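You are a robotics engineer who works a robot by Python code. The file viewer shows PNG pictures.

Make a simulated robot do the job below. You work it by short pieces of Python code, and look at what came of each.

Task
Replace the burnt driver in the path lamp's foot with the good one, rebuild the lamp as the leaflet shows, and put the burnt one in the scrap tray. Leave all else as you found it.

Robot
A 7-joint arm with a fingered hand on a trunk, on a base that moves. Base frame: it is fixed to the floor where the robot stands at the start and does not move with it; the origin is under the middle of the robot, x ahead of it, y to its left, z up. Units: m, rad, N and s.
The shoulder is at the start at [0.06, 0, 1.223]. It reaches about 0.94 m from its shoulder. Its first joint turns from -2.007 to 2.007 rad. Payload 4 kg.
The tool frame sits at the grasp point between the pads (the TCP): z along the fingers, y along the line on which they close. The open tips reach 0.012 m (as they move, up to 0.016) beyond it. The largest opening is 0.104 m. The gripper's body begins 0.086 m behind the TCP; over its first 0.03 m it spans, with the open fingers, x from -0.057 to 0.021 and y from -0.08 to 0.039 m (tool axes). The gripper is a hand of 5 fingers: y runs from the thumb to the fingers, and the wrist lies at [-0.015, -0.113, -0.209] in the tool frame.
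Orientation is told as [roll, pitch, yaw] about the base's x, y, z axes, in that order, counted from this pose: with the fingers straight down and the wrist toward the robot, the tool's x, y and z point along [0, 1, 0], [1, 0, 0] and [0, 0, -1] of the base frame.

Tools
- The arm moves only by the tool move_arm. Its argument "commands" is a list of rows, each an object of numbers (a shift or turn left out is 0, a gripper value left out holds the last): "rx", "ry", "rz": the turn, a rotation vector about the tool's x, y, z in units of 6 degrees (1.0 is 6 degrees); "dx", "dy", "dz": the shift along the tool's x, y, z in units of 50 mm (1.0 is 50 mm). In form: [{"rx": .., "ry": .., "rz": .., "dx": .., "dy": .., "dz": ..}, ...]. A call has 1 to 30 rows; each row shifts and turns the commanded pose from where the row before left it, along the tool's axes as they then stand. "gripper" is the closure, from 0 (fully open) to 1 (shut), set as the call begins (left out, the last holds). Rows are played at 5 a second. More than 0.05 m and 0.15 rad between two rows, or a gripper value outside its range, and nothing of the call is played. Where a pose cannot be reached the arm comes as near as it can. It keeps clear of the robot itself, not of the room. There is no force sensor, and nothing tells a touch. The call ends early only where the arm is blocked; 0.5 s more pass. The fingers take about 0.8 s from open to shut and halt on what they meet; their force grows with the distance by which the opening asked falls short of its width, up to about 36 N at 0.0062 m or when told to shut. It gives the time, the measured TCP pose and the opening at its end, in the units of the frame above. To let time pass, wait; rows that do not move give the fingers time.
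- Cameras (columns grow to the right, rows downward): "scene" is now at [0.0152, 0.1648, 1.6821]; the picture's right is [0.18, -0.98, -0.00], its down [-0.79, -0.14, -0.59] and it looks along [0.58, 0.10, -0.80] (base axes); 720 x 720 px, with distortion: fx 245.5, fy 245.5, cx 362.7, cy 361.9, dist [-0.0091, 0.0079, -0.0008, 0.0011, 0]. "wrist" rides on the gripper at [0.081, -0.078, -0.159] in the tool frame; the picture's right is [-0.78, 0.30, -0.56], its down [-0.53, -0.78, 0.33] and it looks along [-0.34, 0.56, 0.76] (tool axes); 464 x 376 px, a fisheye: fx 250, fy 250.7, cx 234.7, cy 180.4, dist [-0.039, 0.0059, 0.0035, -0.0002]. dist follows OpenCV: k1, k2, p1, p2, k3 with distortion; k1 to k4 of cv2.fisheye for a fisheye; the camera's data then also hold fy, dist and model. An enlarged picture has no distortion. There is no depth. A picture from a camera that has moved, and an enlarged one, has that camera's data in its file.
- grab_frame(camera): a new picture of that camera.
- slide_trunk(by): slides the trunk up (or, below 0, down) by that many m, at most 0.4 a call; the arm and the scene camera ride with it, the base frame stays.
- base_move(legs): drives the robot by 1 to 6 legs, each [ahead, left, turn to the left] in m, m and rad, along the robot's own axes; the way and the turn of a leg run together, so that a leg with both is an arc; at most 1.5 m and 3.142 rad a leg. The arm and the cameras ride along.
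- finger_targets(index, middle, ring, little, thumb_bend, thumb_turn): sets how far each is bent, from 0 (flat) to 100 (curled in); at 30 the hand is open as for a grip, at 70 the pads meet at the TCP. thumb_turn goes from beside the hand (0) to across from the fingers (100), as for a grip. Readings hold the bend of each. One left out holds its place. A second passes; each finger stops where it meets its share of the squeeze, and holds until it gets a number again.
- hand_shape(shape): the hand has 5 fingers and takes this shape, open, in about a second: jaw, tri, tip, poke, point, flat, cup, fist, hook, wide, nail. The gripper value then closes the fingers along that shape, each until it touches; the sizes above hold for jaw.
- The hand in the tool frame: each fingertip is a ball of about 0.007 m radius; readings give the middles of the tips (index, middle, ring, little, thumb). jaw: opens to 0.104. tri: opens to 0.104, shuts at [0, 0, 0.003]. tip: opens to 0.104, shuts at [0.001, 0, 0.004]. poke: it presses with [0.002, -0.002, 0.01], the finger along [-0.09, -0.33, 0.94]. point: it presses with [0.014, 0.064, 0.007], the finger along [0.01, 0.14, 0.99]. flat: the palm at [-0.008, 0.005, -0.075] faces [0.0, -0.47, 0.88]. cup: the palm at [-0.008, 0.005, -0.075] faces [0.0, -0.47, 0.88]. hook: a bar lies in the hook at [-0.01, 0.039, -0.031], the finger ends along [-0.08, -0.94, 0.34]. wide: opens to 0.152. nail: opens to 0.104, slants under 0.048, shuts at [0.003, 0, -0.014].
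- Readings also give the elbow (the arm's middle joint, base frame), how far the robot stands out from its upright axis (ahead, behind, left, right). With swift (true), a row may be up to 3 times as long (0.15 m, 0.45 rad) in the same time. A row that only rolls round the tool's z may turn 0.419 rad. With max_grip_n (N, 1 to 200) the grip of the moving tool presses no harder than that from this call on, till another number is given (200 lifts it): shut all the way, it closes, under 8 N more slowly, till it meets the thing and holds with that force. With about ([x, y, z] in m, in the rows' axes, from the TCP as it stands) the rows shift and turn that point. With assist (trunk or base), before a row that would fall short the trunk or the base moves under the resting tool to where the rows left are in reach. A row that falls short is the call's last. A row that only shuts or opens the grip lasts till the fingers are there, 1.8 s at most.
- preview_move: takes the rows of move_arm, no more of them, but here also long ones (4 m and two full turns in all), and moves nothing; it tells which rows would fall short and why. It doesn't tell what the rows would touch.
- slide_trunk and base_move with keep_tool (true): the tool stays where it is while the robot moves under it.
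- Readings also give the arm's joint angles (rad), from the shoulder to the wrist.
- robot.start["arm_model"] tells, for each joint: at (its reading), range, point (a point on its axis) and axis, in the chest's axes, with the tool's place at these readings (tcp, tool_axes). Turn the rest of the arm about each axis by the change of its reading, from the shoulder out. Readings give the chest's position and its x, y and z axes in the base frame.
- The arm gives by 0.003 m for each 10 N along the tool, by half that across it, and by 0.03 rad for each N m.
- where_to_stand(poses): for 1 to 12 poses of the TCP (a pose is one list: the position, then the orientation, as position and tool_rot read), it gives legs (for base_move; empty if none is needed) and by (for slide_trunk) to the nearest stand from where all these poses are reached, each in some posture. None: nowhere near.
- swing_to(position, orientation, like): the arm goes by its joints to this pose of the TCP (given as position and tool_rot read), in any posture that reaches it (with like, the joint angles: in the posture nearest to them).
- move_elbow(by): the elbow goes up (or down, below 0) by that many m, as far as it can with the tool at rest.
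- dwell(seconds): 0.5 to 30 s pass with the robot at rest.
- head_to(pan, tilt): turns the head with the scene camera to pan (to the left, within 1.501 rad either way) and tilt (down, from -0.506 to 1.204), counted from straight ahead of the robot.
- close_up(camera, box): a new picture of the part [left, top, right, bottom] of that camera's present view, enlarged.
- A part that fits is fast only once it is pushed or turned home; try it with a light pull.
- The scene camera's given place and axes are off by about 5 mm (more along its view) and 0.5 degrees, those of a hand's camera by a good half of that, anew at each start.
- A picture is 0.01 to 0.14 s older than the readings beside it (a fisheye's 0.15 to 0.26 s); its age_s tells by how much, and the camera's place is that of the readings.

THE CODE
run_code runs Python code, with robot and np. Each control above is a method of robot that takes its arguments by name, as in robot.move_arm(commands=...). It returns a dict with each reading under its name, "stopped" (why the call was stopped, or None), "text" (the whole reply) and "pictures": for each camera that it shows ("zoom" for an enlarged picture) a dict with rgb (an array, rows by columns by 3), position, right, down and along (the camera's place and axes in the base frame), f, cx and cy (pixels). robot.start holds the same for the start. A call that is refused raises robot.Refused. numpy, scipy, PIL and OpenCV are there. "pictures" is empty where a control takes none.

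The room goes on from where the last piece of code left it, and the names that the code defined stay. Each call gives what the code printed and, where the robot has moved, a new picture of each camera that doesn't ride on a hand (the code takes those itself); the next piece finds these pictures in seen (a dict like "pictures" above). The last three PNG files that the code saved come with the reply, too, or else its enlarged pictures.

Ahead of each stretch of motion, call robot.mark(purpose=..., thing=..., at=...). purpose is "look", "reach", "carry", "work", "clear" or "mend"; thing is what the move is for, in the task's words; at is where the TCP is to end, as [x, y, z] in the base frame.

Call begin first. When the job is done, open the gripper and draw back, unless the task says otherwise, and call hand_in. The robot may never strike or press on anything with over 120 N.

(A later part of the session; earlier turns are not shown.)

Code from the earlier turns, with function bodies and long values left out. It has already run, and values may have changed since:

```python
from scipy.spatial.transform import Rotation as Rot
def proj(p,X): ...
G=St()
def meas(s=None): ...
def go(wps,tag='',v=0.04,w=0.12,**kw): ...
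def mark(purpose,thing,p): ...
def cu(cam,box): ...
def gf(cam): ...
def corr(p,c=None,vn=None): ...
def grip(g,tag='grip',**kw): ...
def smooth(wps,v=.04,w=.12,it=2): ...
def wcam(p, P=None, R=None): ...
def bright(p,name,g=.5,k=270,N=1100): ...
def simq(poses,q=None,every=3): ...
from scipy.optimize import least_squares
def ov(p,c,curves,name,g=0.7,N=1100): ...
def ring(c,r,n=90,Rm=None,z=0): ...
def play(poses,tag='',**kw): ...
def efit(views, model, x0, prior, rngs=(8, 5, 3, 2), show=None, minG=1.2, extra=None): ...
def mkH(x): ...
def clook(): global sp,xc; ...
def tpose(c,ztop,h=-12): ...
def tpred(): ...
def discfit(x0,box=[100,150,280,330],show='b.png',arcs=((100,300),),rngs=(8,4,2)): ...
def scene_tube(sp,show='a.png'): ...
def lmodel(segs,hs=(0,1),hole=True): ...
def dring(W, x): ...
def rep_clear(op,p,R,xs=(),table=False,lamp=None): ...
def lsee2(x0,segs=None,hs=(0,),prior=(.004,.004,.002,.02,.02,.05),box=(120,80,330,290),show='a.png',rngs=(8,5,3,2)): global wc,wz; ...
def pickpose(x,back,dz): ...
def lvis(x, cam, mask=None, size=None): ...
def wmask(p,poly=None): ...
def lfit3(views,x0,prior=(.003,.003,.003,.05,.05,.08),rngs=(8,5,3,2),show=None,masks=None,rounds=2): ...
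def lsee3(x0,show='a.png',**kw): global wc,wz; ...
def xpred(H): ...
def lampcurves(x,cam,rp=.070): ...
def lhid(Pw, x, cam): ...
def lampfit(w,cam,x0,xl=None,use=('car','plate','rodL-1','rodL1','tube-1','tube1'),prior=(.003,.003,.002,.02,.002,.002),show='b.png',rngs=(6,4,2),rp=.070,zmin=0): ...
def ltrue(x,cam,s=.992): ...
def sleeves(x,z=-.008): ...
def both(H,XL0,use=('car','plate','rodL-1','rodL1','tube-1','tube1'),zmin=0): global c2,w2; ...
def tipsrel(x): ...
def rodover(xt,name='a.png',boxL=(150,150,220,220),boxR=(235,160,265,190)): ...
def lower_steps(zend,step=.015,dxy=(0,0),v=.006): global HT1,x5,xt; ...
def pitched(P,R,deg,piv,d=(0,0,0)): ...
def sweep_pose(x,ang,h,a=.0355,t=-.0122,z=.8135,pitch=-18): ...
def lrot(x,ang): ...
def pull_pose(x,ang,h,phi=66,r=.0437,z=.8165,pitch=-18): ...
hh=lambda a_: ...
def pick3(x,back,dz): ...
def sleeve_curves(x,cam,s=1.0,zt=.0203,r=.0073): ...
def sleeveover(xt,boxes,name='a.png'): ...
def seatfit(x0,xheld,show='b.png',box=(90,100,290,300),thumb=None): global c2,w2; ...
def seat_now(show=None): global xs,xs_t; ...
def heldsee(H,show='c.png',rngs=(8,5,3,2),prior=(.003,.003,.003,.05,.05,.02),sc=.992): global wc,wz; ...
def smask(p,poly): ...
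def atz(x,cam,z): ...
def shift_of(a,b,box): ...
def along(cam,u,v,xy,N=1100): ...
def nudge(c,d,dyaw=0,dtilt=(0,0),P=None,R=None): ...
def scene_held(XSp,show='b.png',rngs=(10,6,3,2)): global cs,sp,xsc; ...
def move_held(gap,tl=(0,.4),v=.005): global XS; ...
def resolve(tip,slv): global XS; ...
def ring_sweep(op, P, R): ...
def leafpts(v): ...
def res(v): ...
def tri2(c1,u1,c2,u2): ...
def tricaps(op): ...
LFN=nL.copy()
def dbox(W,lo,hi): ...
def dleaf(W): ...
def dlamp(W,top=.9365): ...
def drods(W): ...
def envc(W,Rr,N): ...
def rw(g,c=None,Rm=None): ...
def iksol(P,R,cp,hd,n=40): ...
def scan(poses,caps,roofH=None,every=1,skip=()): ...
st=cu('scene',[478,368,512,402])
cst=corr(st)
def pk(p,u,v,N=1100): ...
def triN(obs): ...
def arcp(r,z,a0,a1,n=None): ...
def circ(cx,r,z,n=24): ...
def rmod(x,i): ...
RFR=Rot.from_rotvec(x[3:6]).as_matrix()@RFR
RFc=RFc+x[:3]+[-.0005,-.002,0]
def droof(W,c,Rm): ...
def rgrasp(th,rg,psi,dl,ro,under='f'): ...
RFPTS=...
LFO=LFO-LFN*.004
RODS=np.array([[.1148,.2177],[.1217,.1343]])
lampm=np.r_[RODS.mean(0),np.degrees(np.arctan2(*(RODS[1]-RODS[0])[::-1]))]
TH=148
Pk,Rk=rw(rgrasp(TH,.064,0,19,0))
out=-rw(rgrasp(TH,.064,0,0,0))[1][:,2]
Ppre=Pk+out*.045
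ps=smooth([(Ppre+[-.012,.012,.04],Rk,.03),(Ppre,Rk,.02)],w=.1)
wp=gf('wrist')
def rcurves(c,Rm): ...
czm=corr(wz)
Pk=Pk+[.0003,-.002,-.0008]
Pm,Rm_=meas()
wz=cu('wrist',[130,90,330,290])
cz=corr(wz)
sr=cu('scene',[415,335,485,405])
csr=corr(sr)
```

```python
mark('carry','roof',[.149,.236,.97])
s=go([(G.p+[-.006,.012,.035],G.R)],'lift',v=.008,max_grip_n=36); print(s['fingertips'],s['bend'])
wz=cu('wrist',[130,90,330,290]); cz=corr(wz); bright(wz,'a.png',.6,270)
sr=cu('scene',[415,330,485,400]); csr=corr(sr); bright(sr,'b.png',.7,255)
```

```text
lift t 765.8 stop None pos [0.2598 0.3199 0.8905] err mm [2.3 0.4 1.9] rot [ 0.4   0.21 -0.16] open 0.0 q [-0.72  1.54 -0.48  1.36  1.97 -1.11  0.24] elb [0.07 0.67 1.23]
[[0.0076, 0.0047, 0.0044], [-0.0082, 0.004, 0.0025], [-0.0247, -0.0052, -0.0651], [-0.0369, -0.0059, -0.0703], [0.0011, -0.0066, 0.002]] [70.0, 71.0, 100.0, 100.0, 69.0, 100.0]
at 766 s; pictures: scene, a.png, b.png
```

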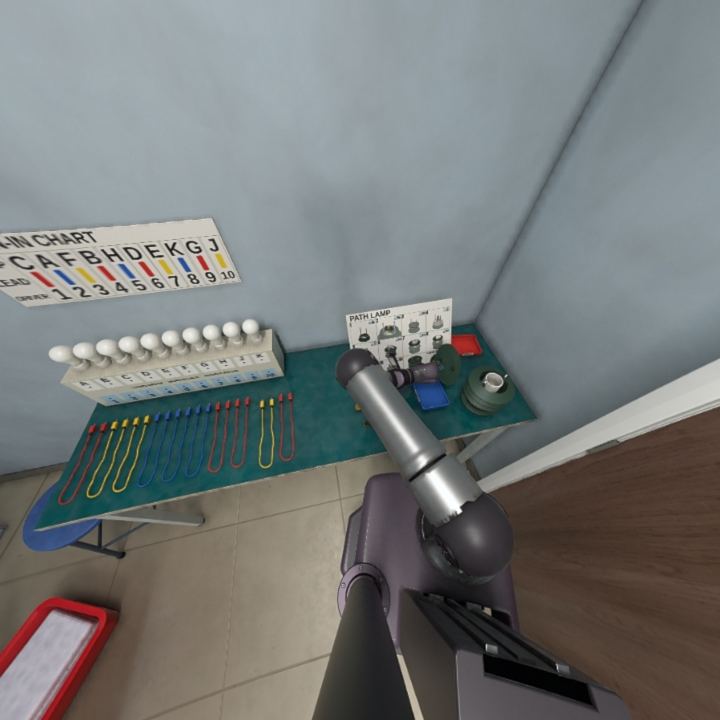

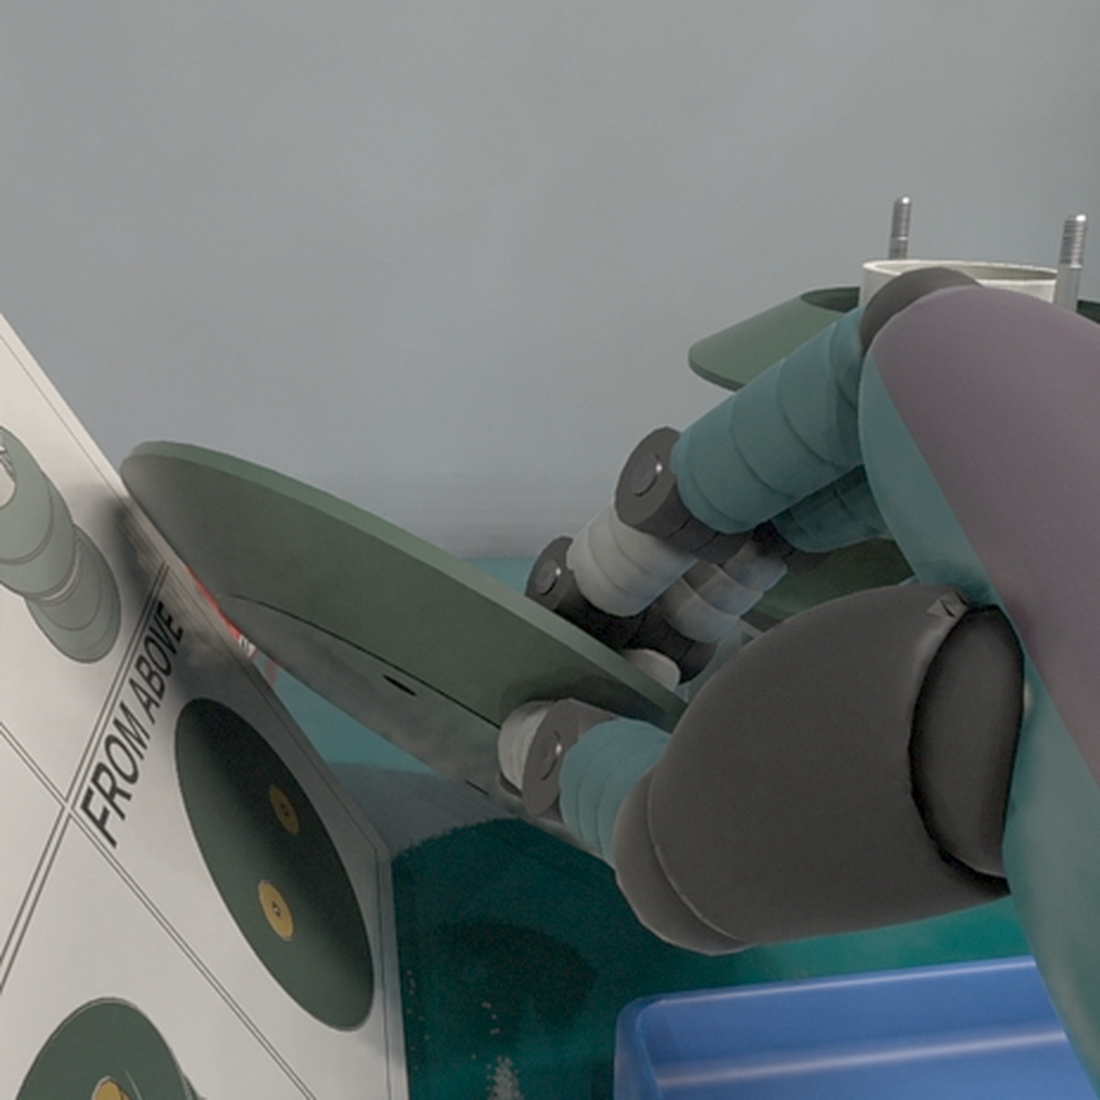

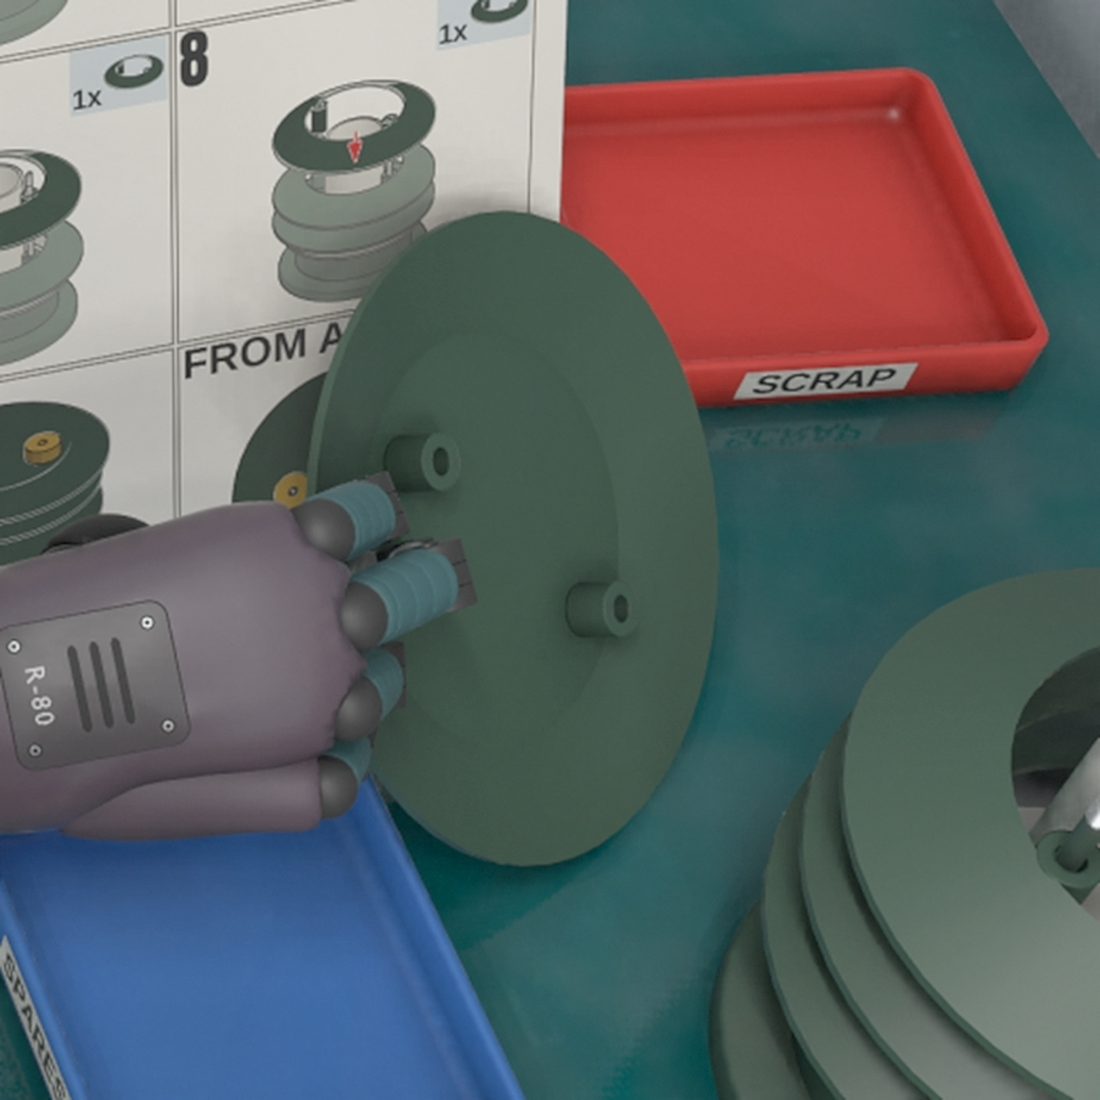

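```python
RR=.0855; RSL=.042
def rtop(r): return np.interp(r,[0,.0547,RR],[.013,.013,.003])
def roofedges():
    E={}
    E['lo']=arcp(RR,0,0,357); E['up']=arcp(RR,.003,0,357); E['top']=arcp(.0547,.013,0,356,89); E['in']=arcp(.0547,.010,0,356,89)
    for sg,n in((-1,'a'),(1,'b')):
        E['tip'+n]=circ(sg*RSL,.0075,-.002,28); E['hole'+n]=circ(sg*RSL,.0035,-.002,20); E['th'+n]=circ(sg*RSL,.0035,.013,20); E['base'+n]=circ(sg*RSL,.0075,.010,28)
    return E
RE=roofedges()
def roofhid(L,o,eps=.0007):
    # L points, o camera, both in the roof's frame
    d=o-L; d/=np.linalg.norm(d,axis=1)[:,None]; t=np.arange(.0015,.18,.001); S=L[:,None]+t[None,:,None]*d[:,None]
    r=np.hypot(S[...,0],S[...,1]); zt=rtop(r); ins=(r<RR-eps*.3)&(S[...,2]<zt-eps*.3)&(S[...,2]>zt-.003+eps*.3)
    for sg in(-1,1): ins|=(np.hypot(S[...,0]-sg*RSL,S[...,1])<.0072)&(S[...,2]>-.0017)&(S[...,2]<.0105)
    return ins.any(1)
def caphid(W,o,HW,HR,m=.002):
    d=o-W; Ln=np.linalg.norm(d,axis=1); d=d/Ln[:,None]; V=HW[None]-W[:,None]; t=np.clip((V*d[:,None]).sum(2),0,None); t=np.minimum(t,Ln[:,None])
    return ((np.linalg.norm(V-t[...,None]*d[:,None],axis=2)<HR[None]+m)).any(1)
def runs(ok,minlen=4):
    idx=np.roll(np.arange(len(ok)),-int(np.argmin(ok))); out=[];run=[]
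    for i in idx:
        if ok[i]: run.append(i)
        else:
            if len(run)>=minlen: out.append(run)
            run=[]
    if len(run)>=minlen: out.append(run)
    return out
def roofvis(c,Rm,pic,cam,op=0.,use=None,extra=None):
    o=np.array(cam['position']); ol=(o-c)@Rm; Pm,Rm_=meas(pic['s']); Pc,Rr,N=tricaps(op); k=(N!='cam')|(pic['cam']=='scene'); HW=(Pc@Rm_.T+Pm)[k]; HR=Rr[k]; V=[]
    for nm,L in RE.items():
        if use and not any(nm.startswith(u) for u in use): continue
        ok=~roofhid(L,ol)&~caphid(L@Rm.T+c,o,HW,HR)
        d=ol-L; d/=np.linalg.norm(d,axis=1)[:,None]
        if nm[:4]=='hole' or nm=='in' or nm[:4]=='base': ok&=d[:,2]<-.15
        if nm[:2]=='th': ok&=d[:,2]>.2
        if extra: ok&=~extra(L@Rm.T+c,cam)
        V+=[L[r] for r in runs(ok)]
    return V
def rfit2(views,c0,Rm0,prior=(.004,.004,.004,.1,.1,.1),rngs=(14,9,5,3,2),show=('a.png','b.png'),use=None,offs=.002,rounds=2,op=0.,extra=None):
    c,Rm=np.array(c0),Rm0; nv=len(views); of=np.zeros(2*(nv-1))
    for k in range(rounds):
        V=[roofvis(c,Rm,p,cm,op,use[i] if use else None,extra) for i,(p,cm) in enumerate(views)]
        def md(y,i):
            Q=Rot.from_rotvec(y[3:6]).as_matrix()@Rm; cc=c+y[:3]
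            if i>0: cc=cc+views[i][1]['right']*y[4+2*i]+views[i][1]['down']*y[5+2*i]
            return [L@Q.T+cc for L in V[i]]
        y,stt=efit(views,md,np.r_[np.zeros(6),of],list(prior)+[offs]*len(of),rngs=rngs if k==0 else (4,3,2),show=list(show) if k==rounds-1 else None)
        c=c+y[:3]; Rm=Rot.from_rotvec(y[3:6]).as_matrix()@Rm; of=y[6:]
    print('  roof c',c.round(4),'axis',Rm[:,2].round(3),'offs',(of*1e3).round(1),stt); return c,Rm
def inhand(c,Rm):
    Pm,Rm_=meas(); H=((c-Pm)@Rm_,Rm_.T@Rm); t=np.array(G.s['fingertips']); mid=(t[0]+t[1])/4+t[4]/2; L=(Pm+Rm_@mid-c)@Rm; th=np.degrees(np.arctan2(L[1],L[0]))
    e=Rot.from_matrix(rgrasp(th,.064,0,0,0)[1].T@Rm.T@Rm_).as_euler('YXZ',degrees=True)
    print('  pinch r %.4f th %.1f z %.4f (mid-sheet %.4f)'%(np.hypot(L[0],L[1]),th,L[2],rtop(np.hypot(L[0],L[1]))-.0015),'psi,dl,ro',e.round(1)); return H
def fromgrasp(g):
    Pm,Rm_=meas(); Rm=Rm_@g[1].T; return Pm-Rm@g[0],Rm
# start: sleeve tips picked in the scene picture
def res(v):
    c,Rm=fromgrasp(rgrasp(v[0],v[1],v[2],v[3],v[4])); r=list((proj(csr,np.array([c+Rm@[-RSL,0,-.002],c+Rm@[RSL,0,-.002]]))-np.array([pk(sr,440,461),pk(sr,620,608)])).ravel())
    r+=list(proj(cz,c+Rm@[-RSL,0,.013])-pk(wz,400,685)); return np.r_[r,(v[0]-148)*.1,(v[1]-.066)*300,v[2]*.1,v[4]*.2]
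o=least_squares(res,[148,.066,0,-5,0],x_scale=[1,.001,1,1,1]); print(o.x,o.fun.round(1))
c0_,R0_=fromgrasp(rgrasp(*o.x))
cR_,RR_=rfit2([(wz,cz),(sr,csr)],c0_,R0_); HR_=inhand(cR_,RR_)
W=RFPTS@RR_.T+cR_; print(envc(W,np.zeros(len(W)),np.array(['roof']*len(W))))
```

```text
[150.9116   0.0643   7.2822  -4.3299  -4.4868] [ 0.4 -0.7 -0.1 -0.1  0.5  0.5  0.3 -0.5  0.7 -0.9]
  roof c [0.2687 0.2628 0.8667] axis [ 0.561  0.471 -0.681] offs [4.  0.4] (402, 0.25)
  pinch r 0.0600 th 150.8 z 0.0075 (mid-sheet 0.0098) psi,dl,ro [ 6.4 -2.8 -6.2]
{'table': (-0.9, np.str_('roof')), 'leaf': (-2.3, np.str_('roof')), 'spares': (14.8, np.str_('roof')), 'scrap': (33.8, np.str_('roof')), 'lamp': (34.7, np.str_('roof')), 'rods': (95.8, np.str_('roof')), 'wall': (212.4, np.str_('roof'))}
at 766 s; pictures: a.png, b.png
```

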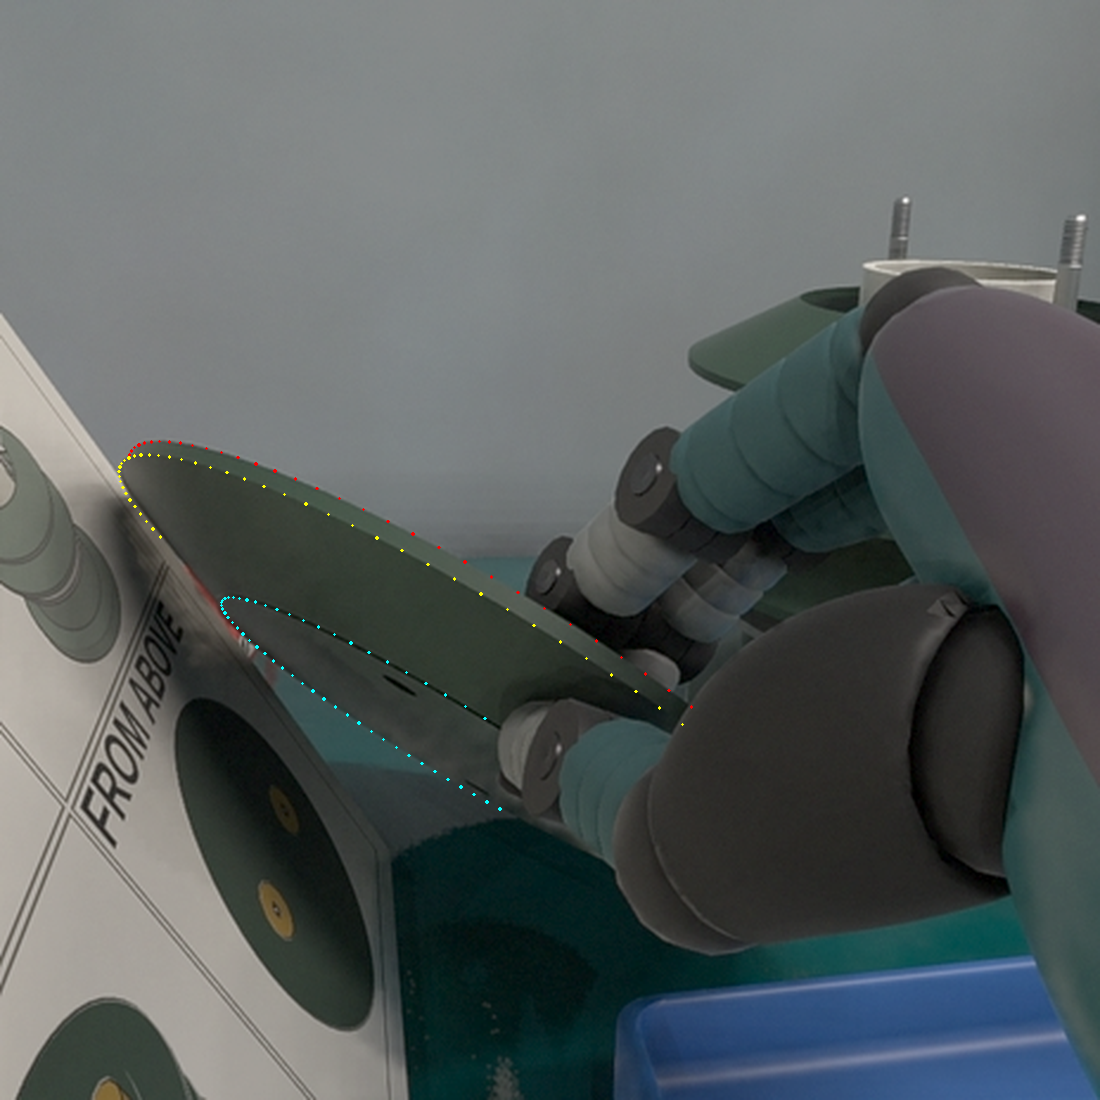

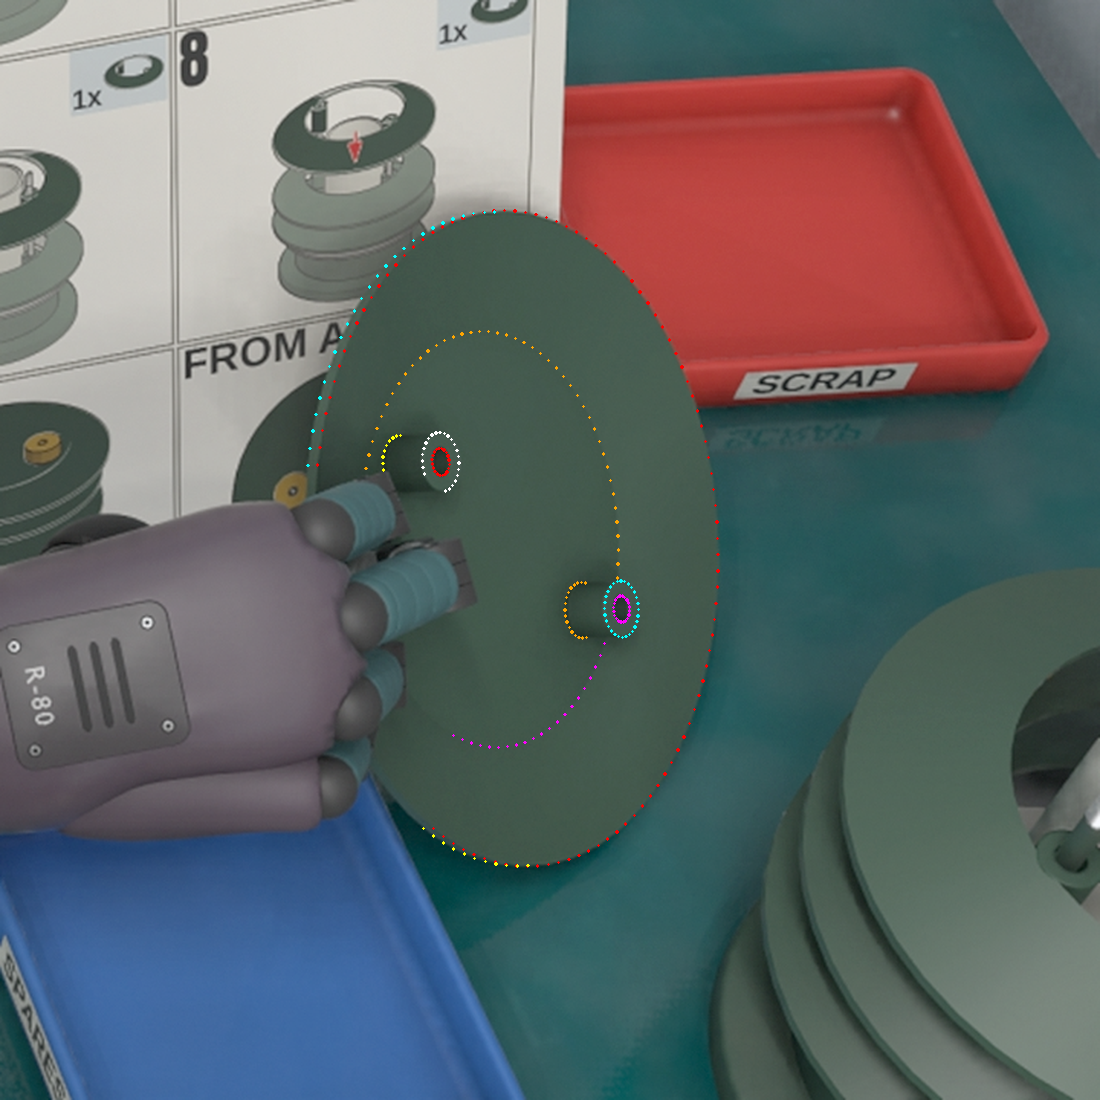

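```python
def rlook(H,wbox=(130,90,330,290),fit=True,rngs=(16,10,5,3,2),half=36,**kw):
    global wz,cz,sr,csr,cR_,RR_,HR_
    wz=cu('wrist',list(wbox)); cz=corr(wz); Pm,Rm_=meas(); c0=Pm+Rm_@H[0]; Rm0=Rm_@H[1]
    u=proj(corr(gf('scene')),c0); sr=cu('scene',[u[0]-half,u[1]-half,u[0]+half,u[1]+half]); csr=corr(sr)
    if not fit: bright(wz,'a.png',.6,270); bright(sr,'b.png',.7,255); return
    cR_,RR_=rfit2([(wz,cz),(sr,csr)],c0,Rm0,rngs=rngs,**kw); HR_=inhand(cR_,RR_)
    W=RFPTS@RR_.T+cR_; print({k:v[0] for k,v in envc(W,np.zeros(len(W)),np.array(['roof']*len(W))).items() if v[0]<60})
s=go([(G.p+[-.014,.004,.024],G.R)],'lift',v=.008); print(s['fingertips'],s['bend'])
H1=HR_
rlook(H1)
```

```text
lift t 767.2 stop None pos [0.244  0.3228 0.9133] err mm [ 0.5 -0.8  0.7] rot [ 0.18  0.39 -0.02] open 0.0 q [-0.75  1.47 -0.49  1.47  1.95 -1.09  0.26] elb [0.07 0.68 1.25]
[[0.0089, 0.0049, 0.0043], [-0.0089, 0.0051, 0.0028], [-0.0247, -0.0052, -0.0651], [-0.0369, -0.0059, -0.0703], [-0.0001, -0.0073, 0.0023]] [70.0, 71.0, 100.0, 100.0, 69.0, 100.0]
  roof c [0.2483 0.2928 0.8957] axis [ 0.542  0.467 -0.698] offs [23.7 -9.2] (145, 0.54)
  pinch r 0.0325 th 160.3 z 0.0012 (mid-sheet 0.0115) psi,dl,ro [12.1 -2.3 -6.8]
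{'table': 29.4, 'leaf': 20.6, 'spares': 25.8, 'lamp': 35.1}
at 767 s; pictures: scene, a.png, b.png
```

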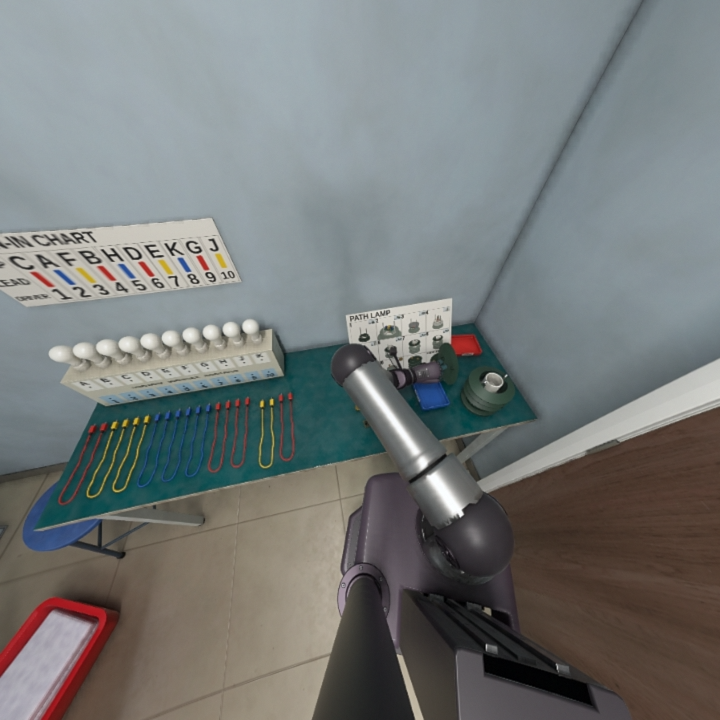

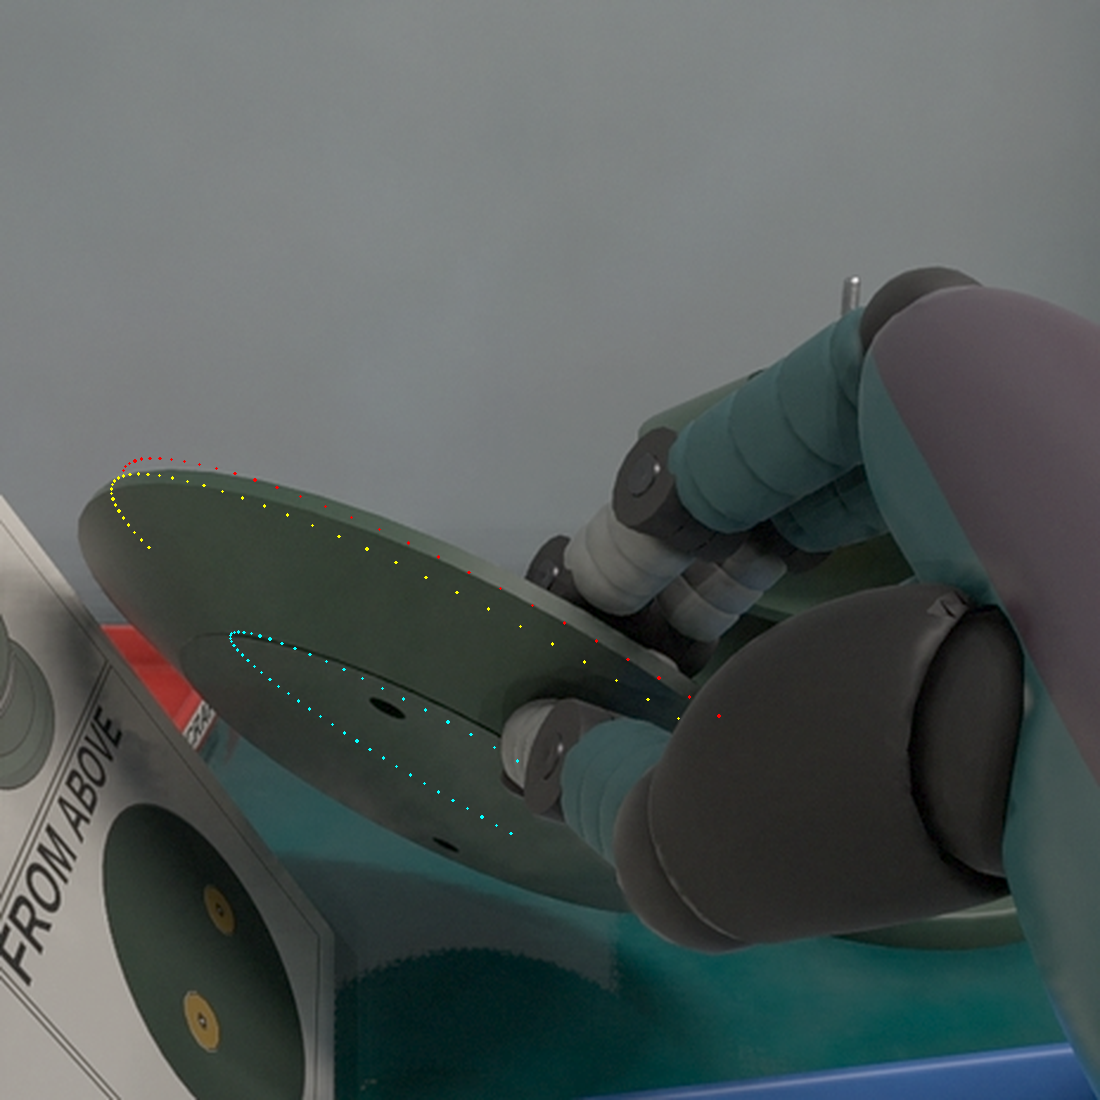

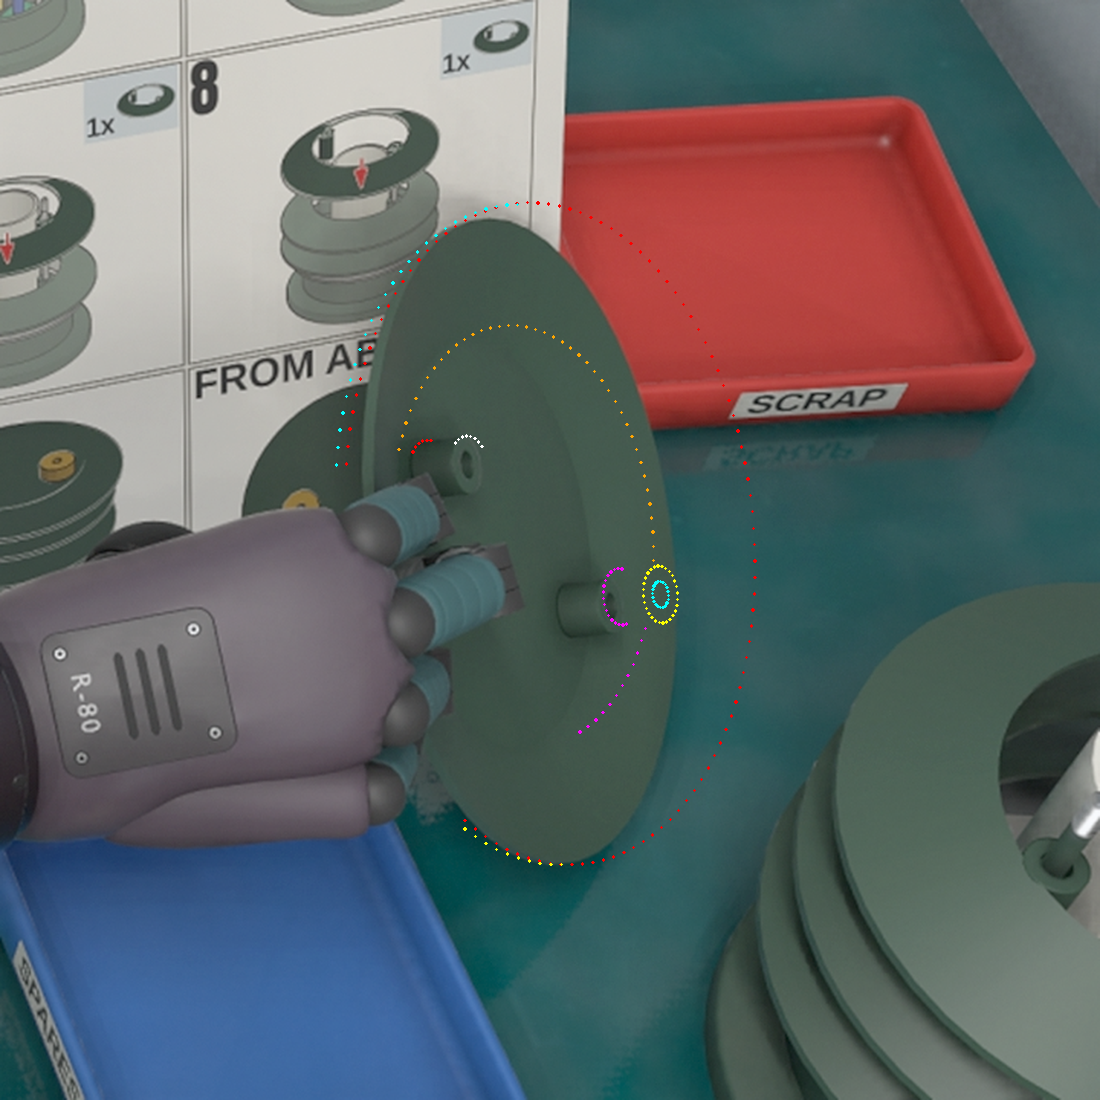

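```python
def rstart(obs,g0=(150,.063,5,-10,-4)):
    # obs: (cam,pic,u,v,local point)
    def res(v):
        c,Rm=fromgrasp(rgrasp(*v)); r=[]
        for cm,p,u_,v_,L in obs: r+=list(proj(cm,c+Rm@np.array(L))-pk(p,u_,v_))
        return np.r_[r,(v[0]-g0[0])*.2,(v[1]-g0[1])*300,(v[2]-g0[2])*.1,(v[4]-g0[4])*.2]
    o=least_squares(res,g0,x_scale=[1,.001,1,1,1]); print(o.x,o.fun.round(1)); return fromgrasp(rgrasp(*o.x))
c0_,R0_=rstart([(cz,wz,388,708,[-RSL,0,.013]),(cz,wz,446,845,[RSL,0,.013]),(csr,sr,466,466,[-RSL,0,-.002]),(csr,sr,613,609,[RSL,0,-.002])])
cR_,RR_=rfit2([(wz,cz),(sr,csr)],c0_,R0_); HR_=inhand(cR_,RR_)
W=RFPTS@RR_.T+cR_; print(envc(W,np.zeros(len(W)),np.array(['roof']*len(W))))
Pc,Rr,N=tricaps(0.); Pm,Rm_=meas(); d=droof(Pc@Rm_.T+Pm,cR_,RR_)-Rr; print({n:round(d[N==n].min()*1e3,1) for n in ('itip','i2','mtip','m2','ttip','t2','r2','r1')})
```

```text
[149.7202   0.0634   5.4409 -13.2263  -2.4377] [-0.3 -0.1 -1.1 -1.2 -0.7  0.3 -0.2  1.3 -0.1  0.1  0.   0.3]
  roof c [0.2615 0.2597 0.8813] axis [ 0.468  0.621 -0.629] offs [-4.5  0.1] (427, 0.39)
  pinch r 0.0693 th 149.8 z 0.0122 (mid-sheet 0.0068) psi,dl,ro [  4.8 -13.2  -3.4]
{'table': (9.9, np.str_('roof')), 'leaf': (-0.0, np.str_('roof')), 'spares': (35.8, np.str_('roof')), 'scrap': (36.8, np.str_('roof')), 'lamp': (27.9, np.str_('roof')), 'rods': (86.1, np.str_('roof')), 'wall': (217.6, np.str_('roof'))}
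{'itip': np.float64(-6.2), 'i2': np.float64(-1.3), 'mtip': np.float64(-5.1), 'm2': np.float64(-0.5), 'ttip': np.float64(1.9), 't2': np.float64(16.5), 'r2': np.float64(18.0), 'r1': np.float64(21.4)}
at 767 s; pictures: a.png, b.png
```

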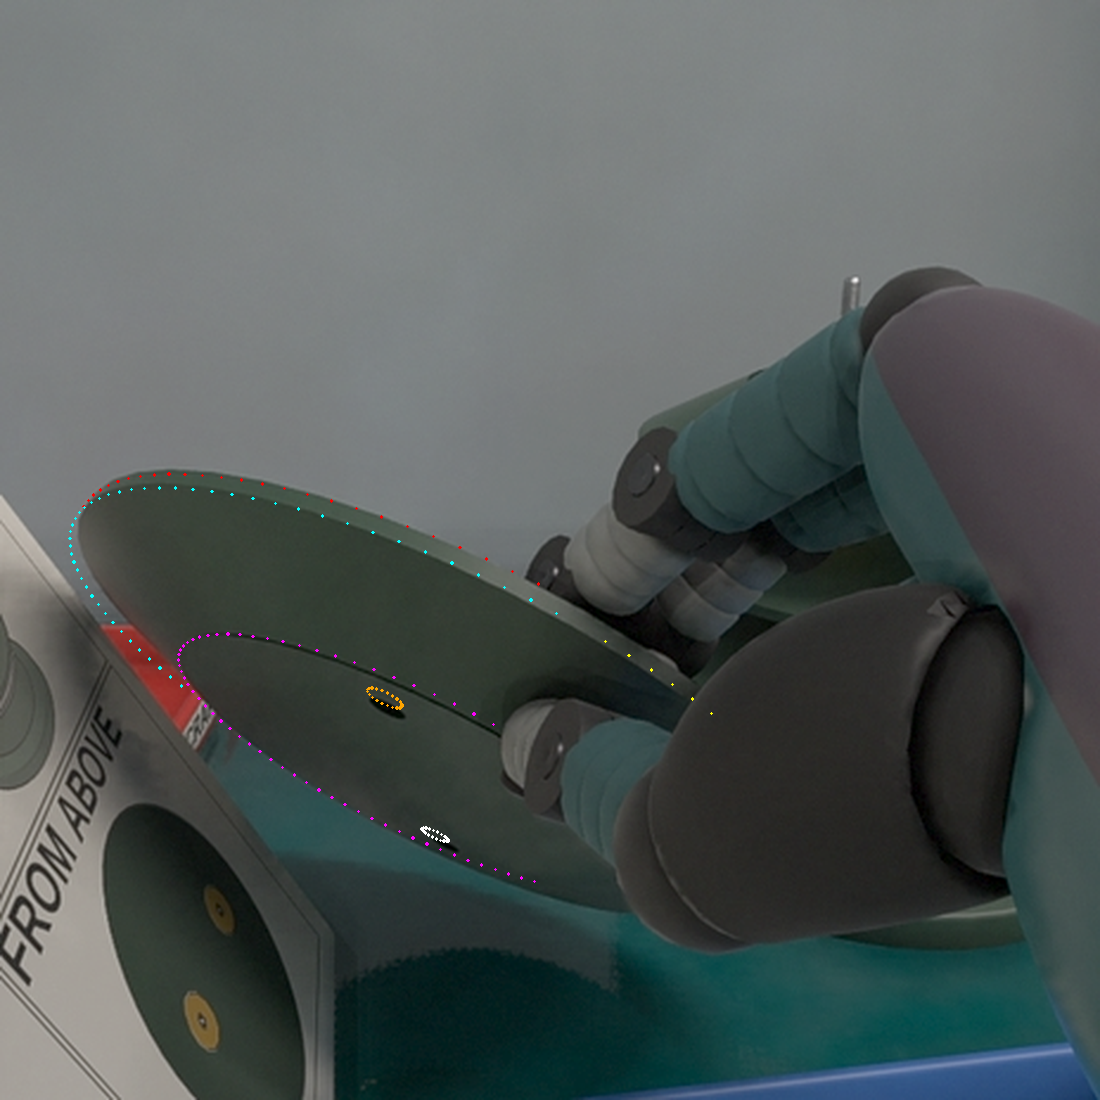

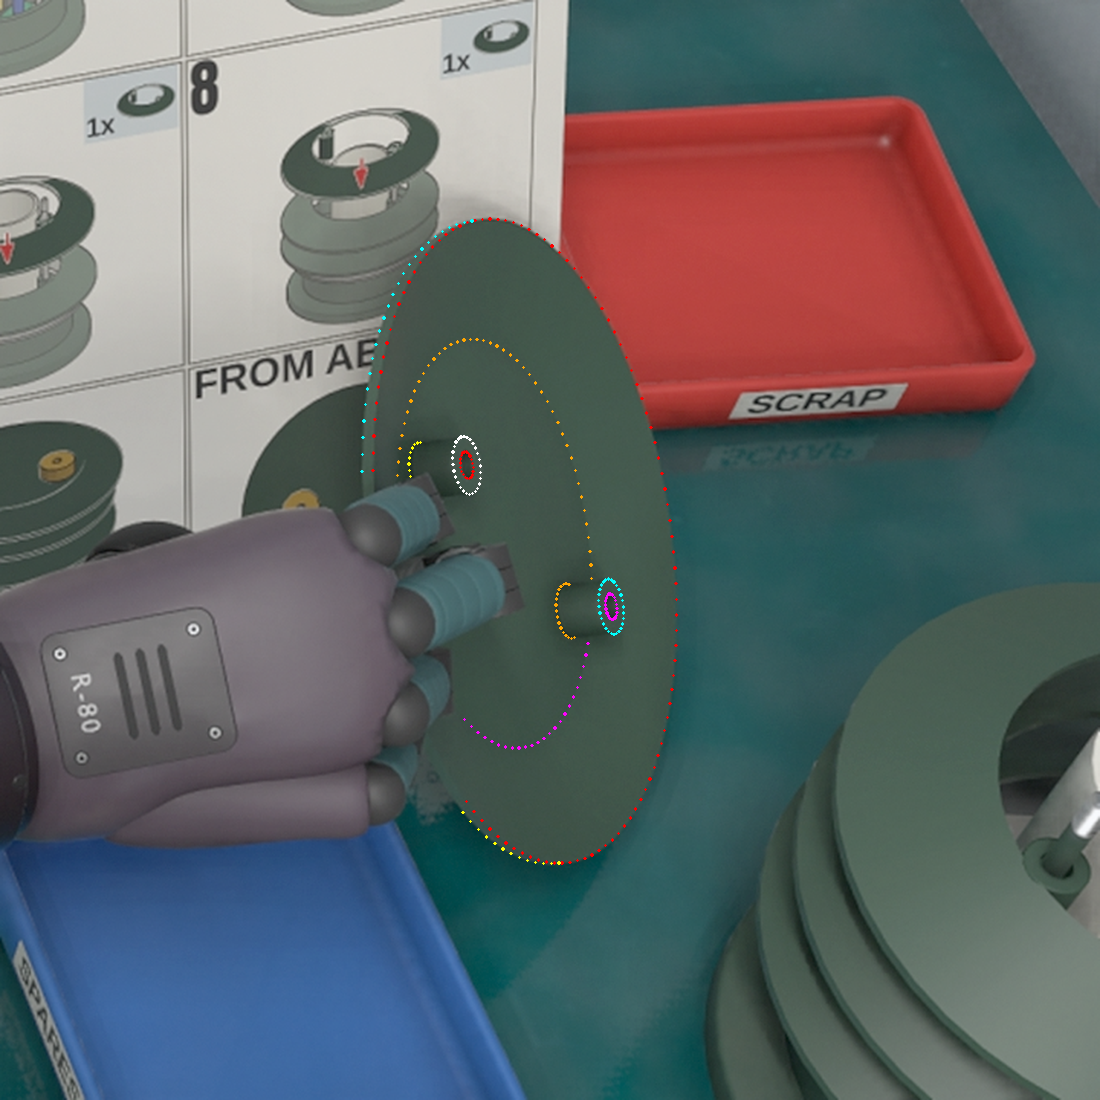

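```python
views=[(wz,cz),(sr,csr)]
V=[roofvis(c0_,R0_,p,cm) for p,cm in views]
def shp(L,y):
    L=L.copy(); t=np.abs(L[:,2]-.013)<1e-6
    if t.all():
        if np.hypot(L[:,0],L[:,1]).std()<1e-6: L[:,:2]*=1+y[8]/.0547; L[:,2]+=y[9]
        else: L[:,2]+=y[10]
    return L
def md(y,i):
    Q=Rot.from_rotvec(y[3:6]).as_matrix()@R0_; cc=c0_+y[:3]
    if i>0: cc=cc+views[i][1]['right']*y[6]+views[i][1]['down']*y[7]
    return [shp(L,y)@Q.T+cc for L in V[i]]
def ex(y):
    Q=Rot.from_rotvec(y[3:6]).as_matrix()@R0_; cc=c0_+y[:3]
    return np.r_[proj(cz,cc+Q@[-RSL,0,.013+y[10]])-pk(wz,388,708),proj(cz,cc+Q@[RSL,0,.013+y[10]])-pk(wz,446,845)]*3
y,stt=efit(views,md,np.zeros(11),[.003]*3+[.05]*3+[.002,.002,.002,.002,.002],rngs=(6,4,3,2,2),show=['a.png','b.png'],extra=ex); print(y.round(4),stt)
cR_=c0_+y[:3]; RR_=Rot.from_rotvec(y[3:6]).as_matrix()@R0_; HR_=inhand(cR_,RR_)
```

```text
[ 0.0002 -0.0043 -0.001   0.0018 -0.0228 -0.0024 -0.0035 -0.0005 -0.0001
  0.0002  0.0013] (438, 0.31)
  pinch r 0.0680 th 150.3 z 0.0118 (mid-sheet 0.0072) psi,dl,ro [  5.2 -13.2  -3.5]
at 767 s; pictures: a.png, b.png
```

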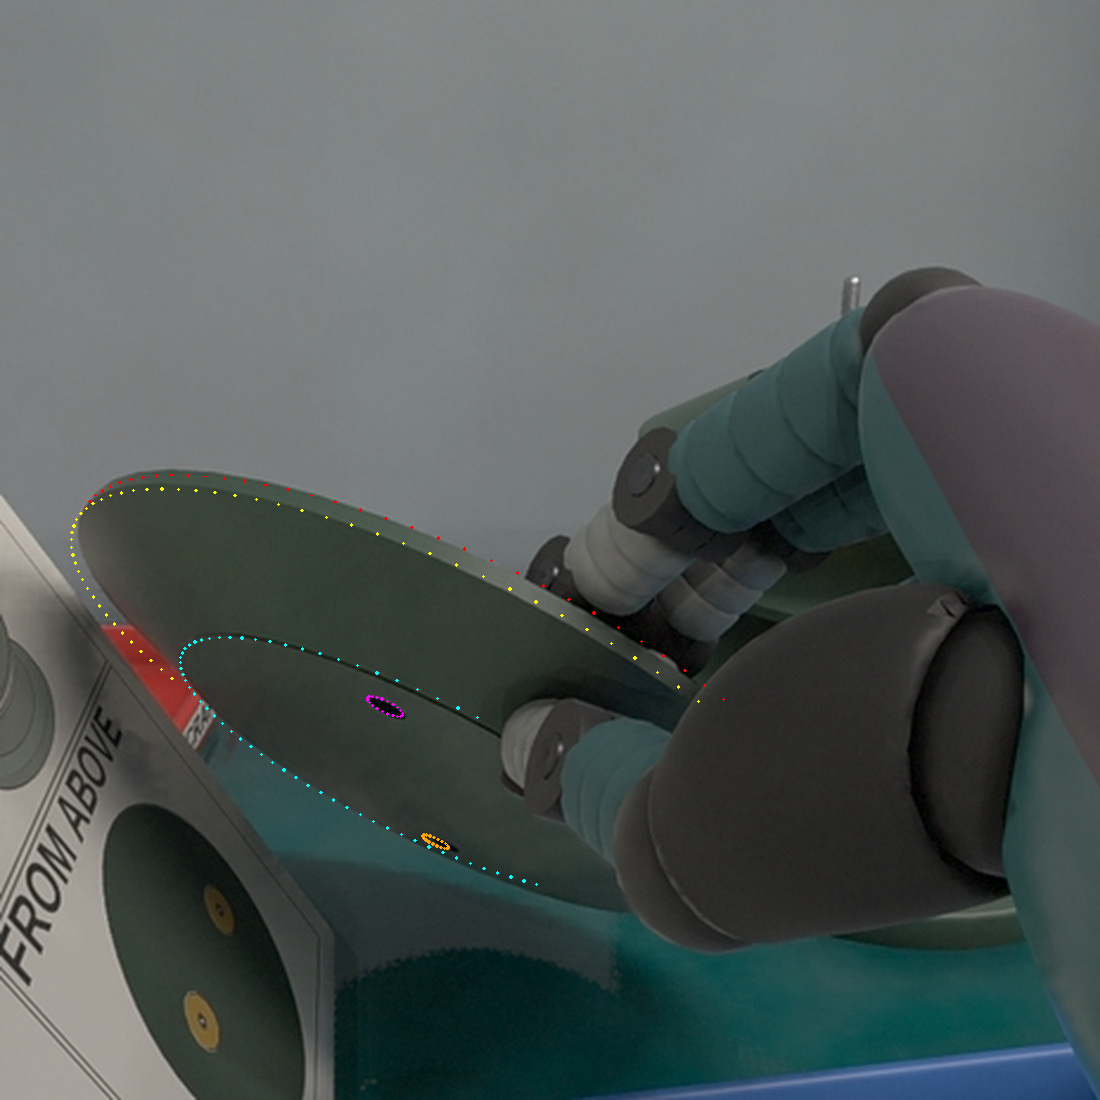

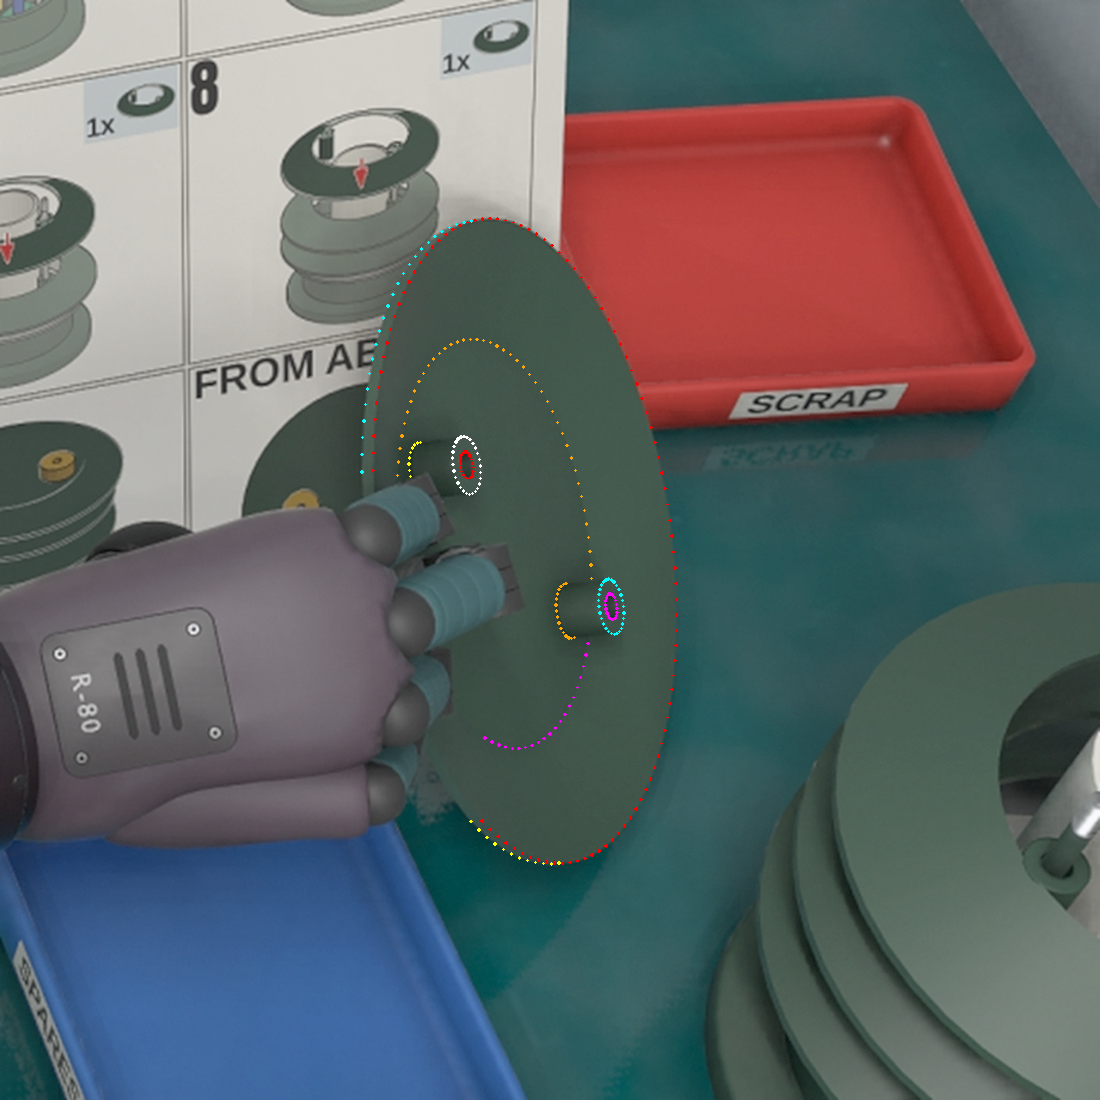

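```python
wz0,cz0=wz,cz
wz=cu('wrist',[130,90,330,290]); cz=corr(wz); print(wz['age_s'],wz0['age_s'],np.abs(wz['rgb'].astype(float)-wz0['rgb']).mean())
c1,R1=rfit2([(wz,cz)],c0_,R0_,rngs=(8,5,3,2),show=['a.png'],prior=(.003,.003,.003,.05,.05,.05)); inhand(c1,R1)
c1,R1=rfit2([(wz0,cz0)],c0_,R0_,rngs=(8,5,3,2),show=['c.png'],prior=(.003,.003,.003,.05,.05,.05)); inhand(c1,R1)
c2,R2=rfit2([(sr,csr)],c0_,R0_,rngs=(8,5,3,2),show=['b.png'],prior=(.003,.003,.003,.05,.05,.05)); inhand(c2,R2)
```

```text
0.152 0.152 5.945787814605628
  roof c [0.2594 0.269  0.8836] axis [ 0.498  0.602 -0.625] offs [] (169, 0.3)
  pinch r 0.0602 th 149.3 z 0.0075 (mid-sheet 0.0097) psi,dl,ro [  5.3 -11.8  -5.1]
  roof c [0.2594 0.2689 0.8835] axis [ 0.498  0.602 -0.624] offs [] (168, 0.28)
  pinch r 0.0603 th 149.1 z 0.0076 (mid-sheet 0.0097) psi,dl,ro [  5.3 -11.8  -5.1]
  roof c [0.2618 0.2645 0.8821] axis [ 0.465  0.623 -0.629] offs [] (285, 0.26)
  pinch r 0.0651 th 149.5 z 0.0097 (mid-sheet 0.0081) psi,dl,ro [  4.4 -13.4  -3.1]
at 767 s; pictures: a.png, c.png, b.png
```

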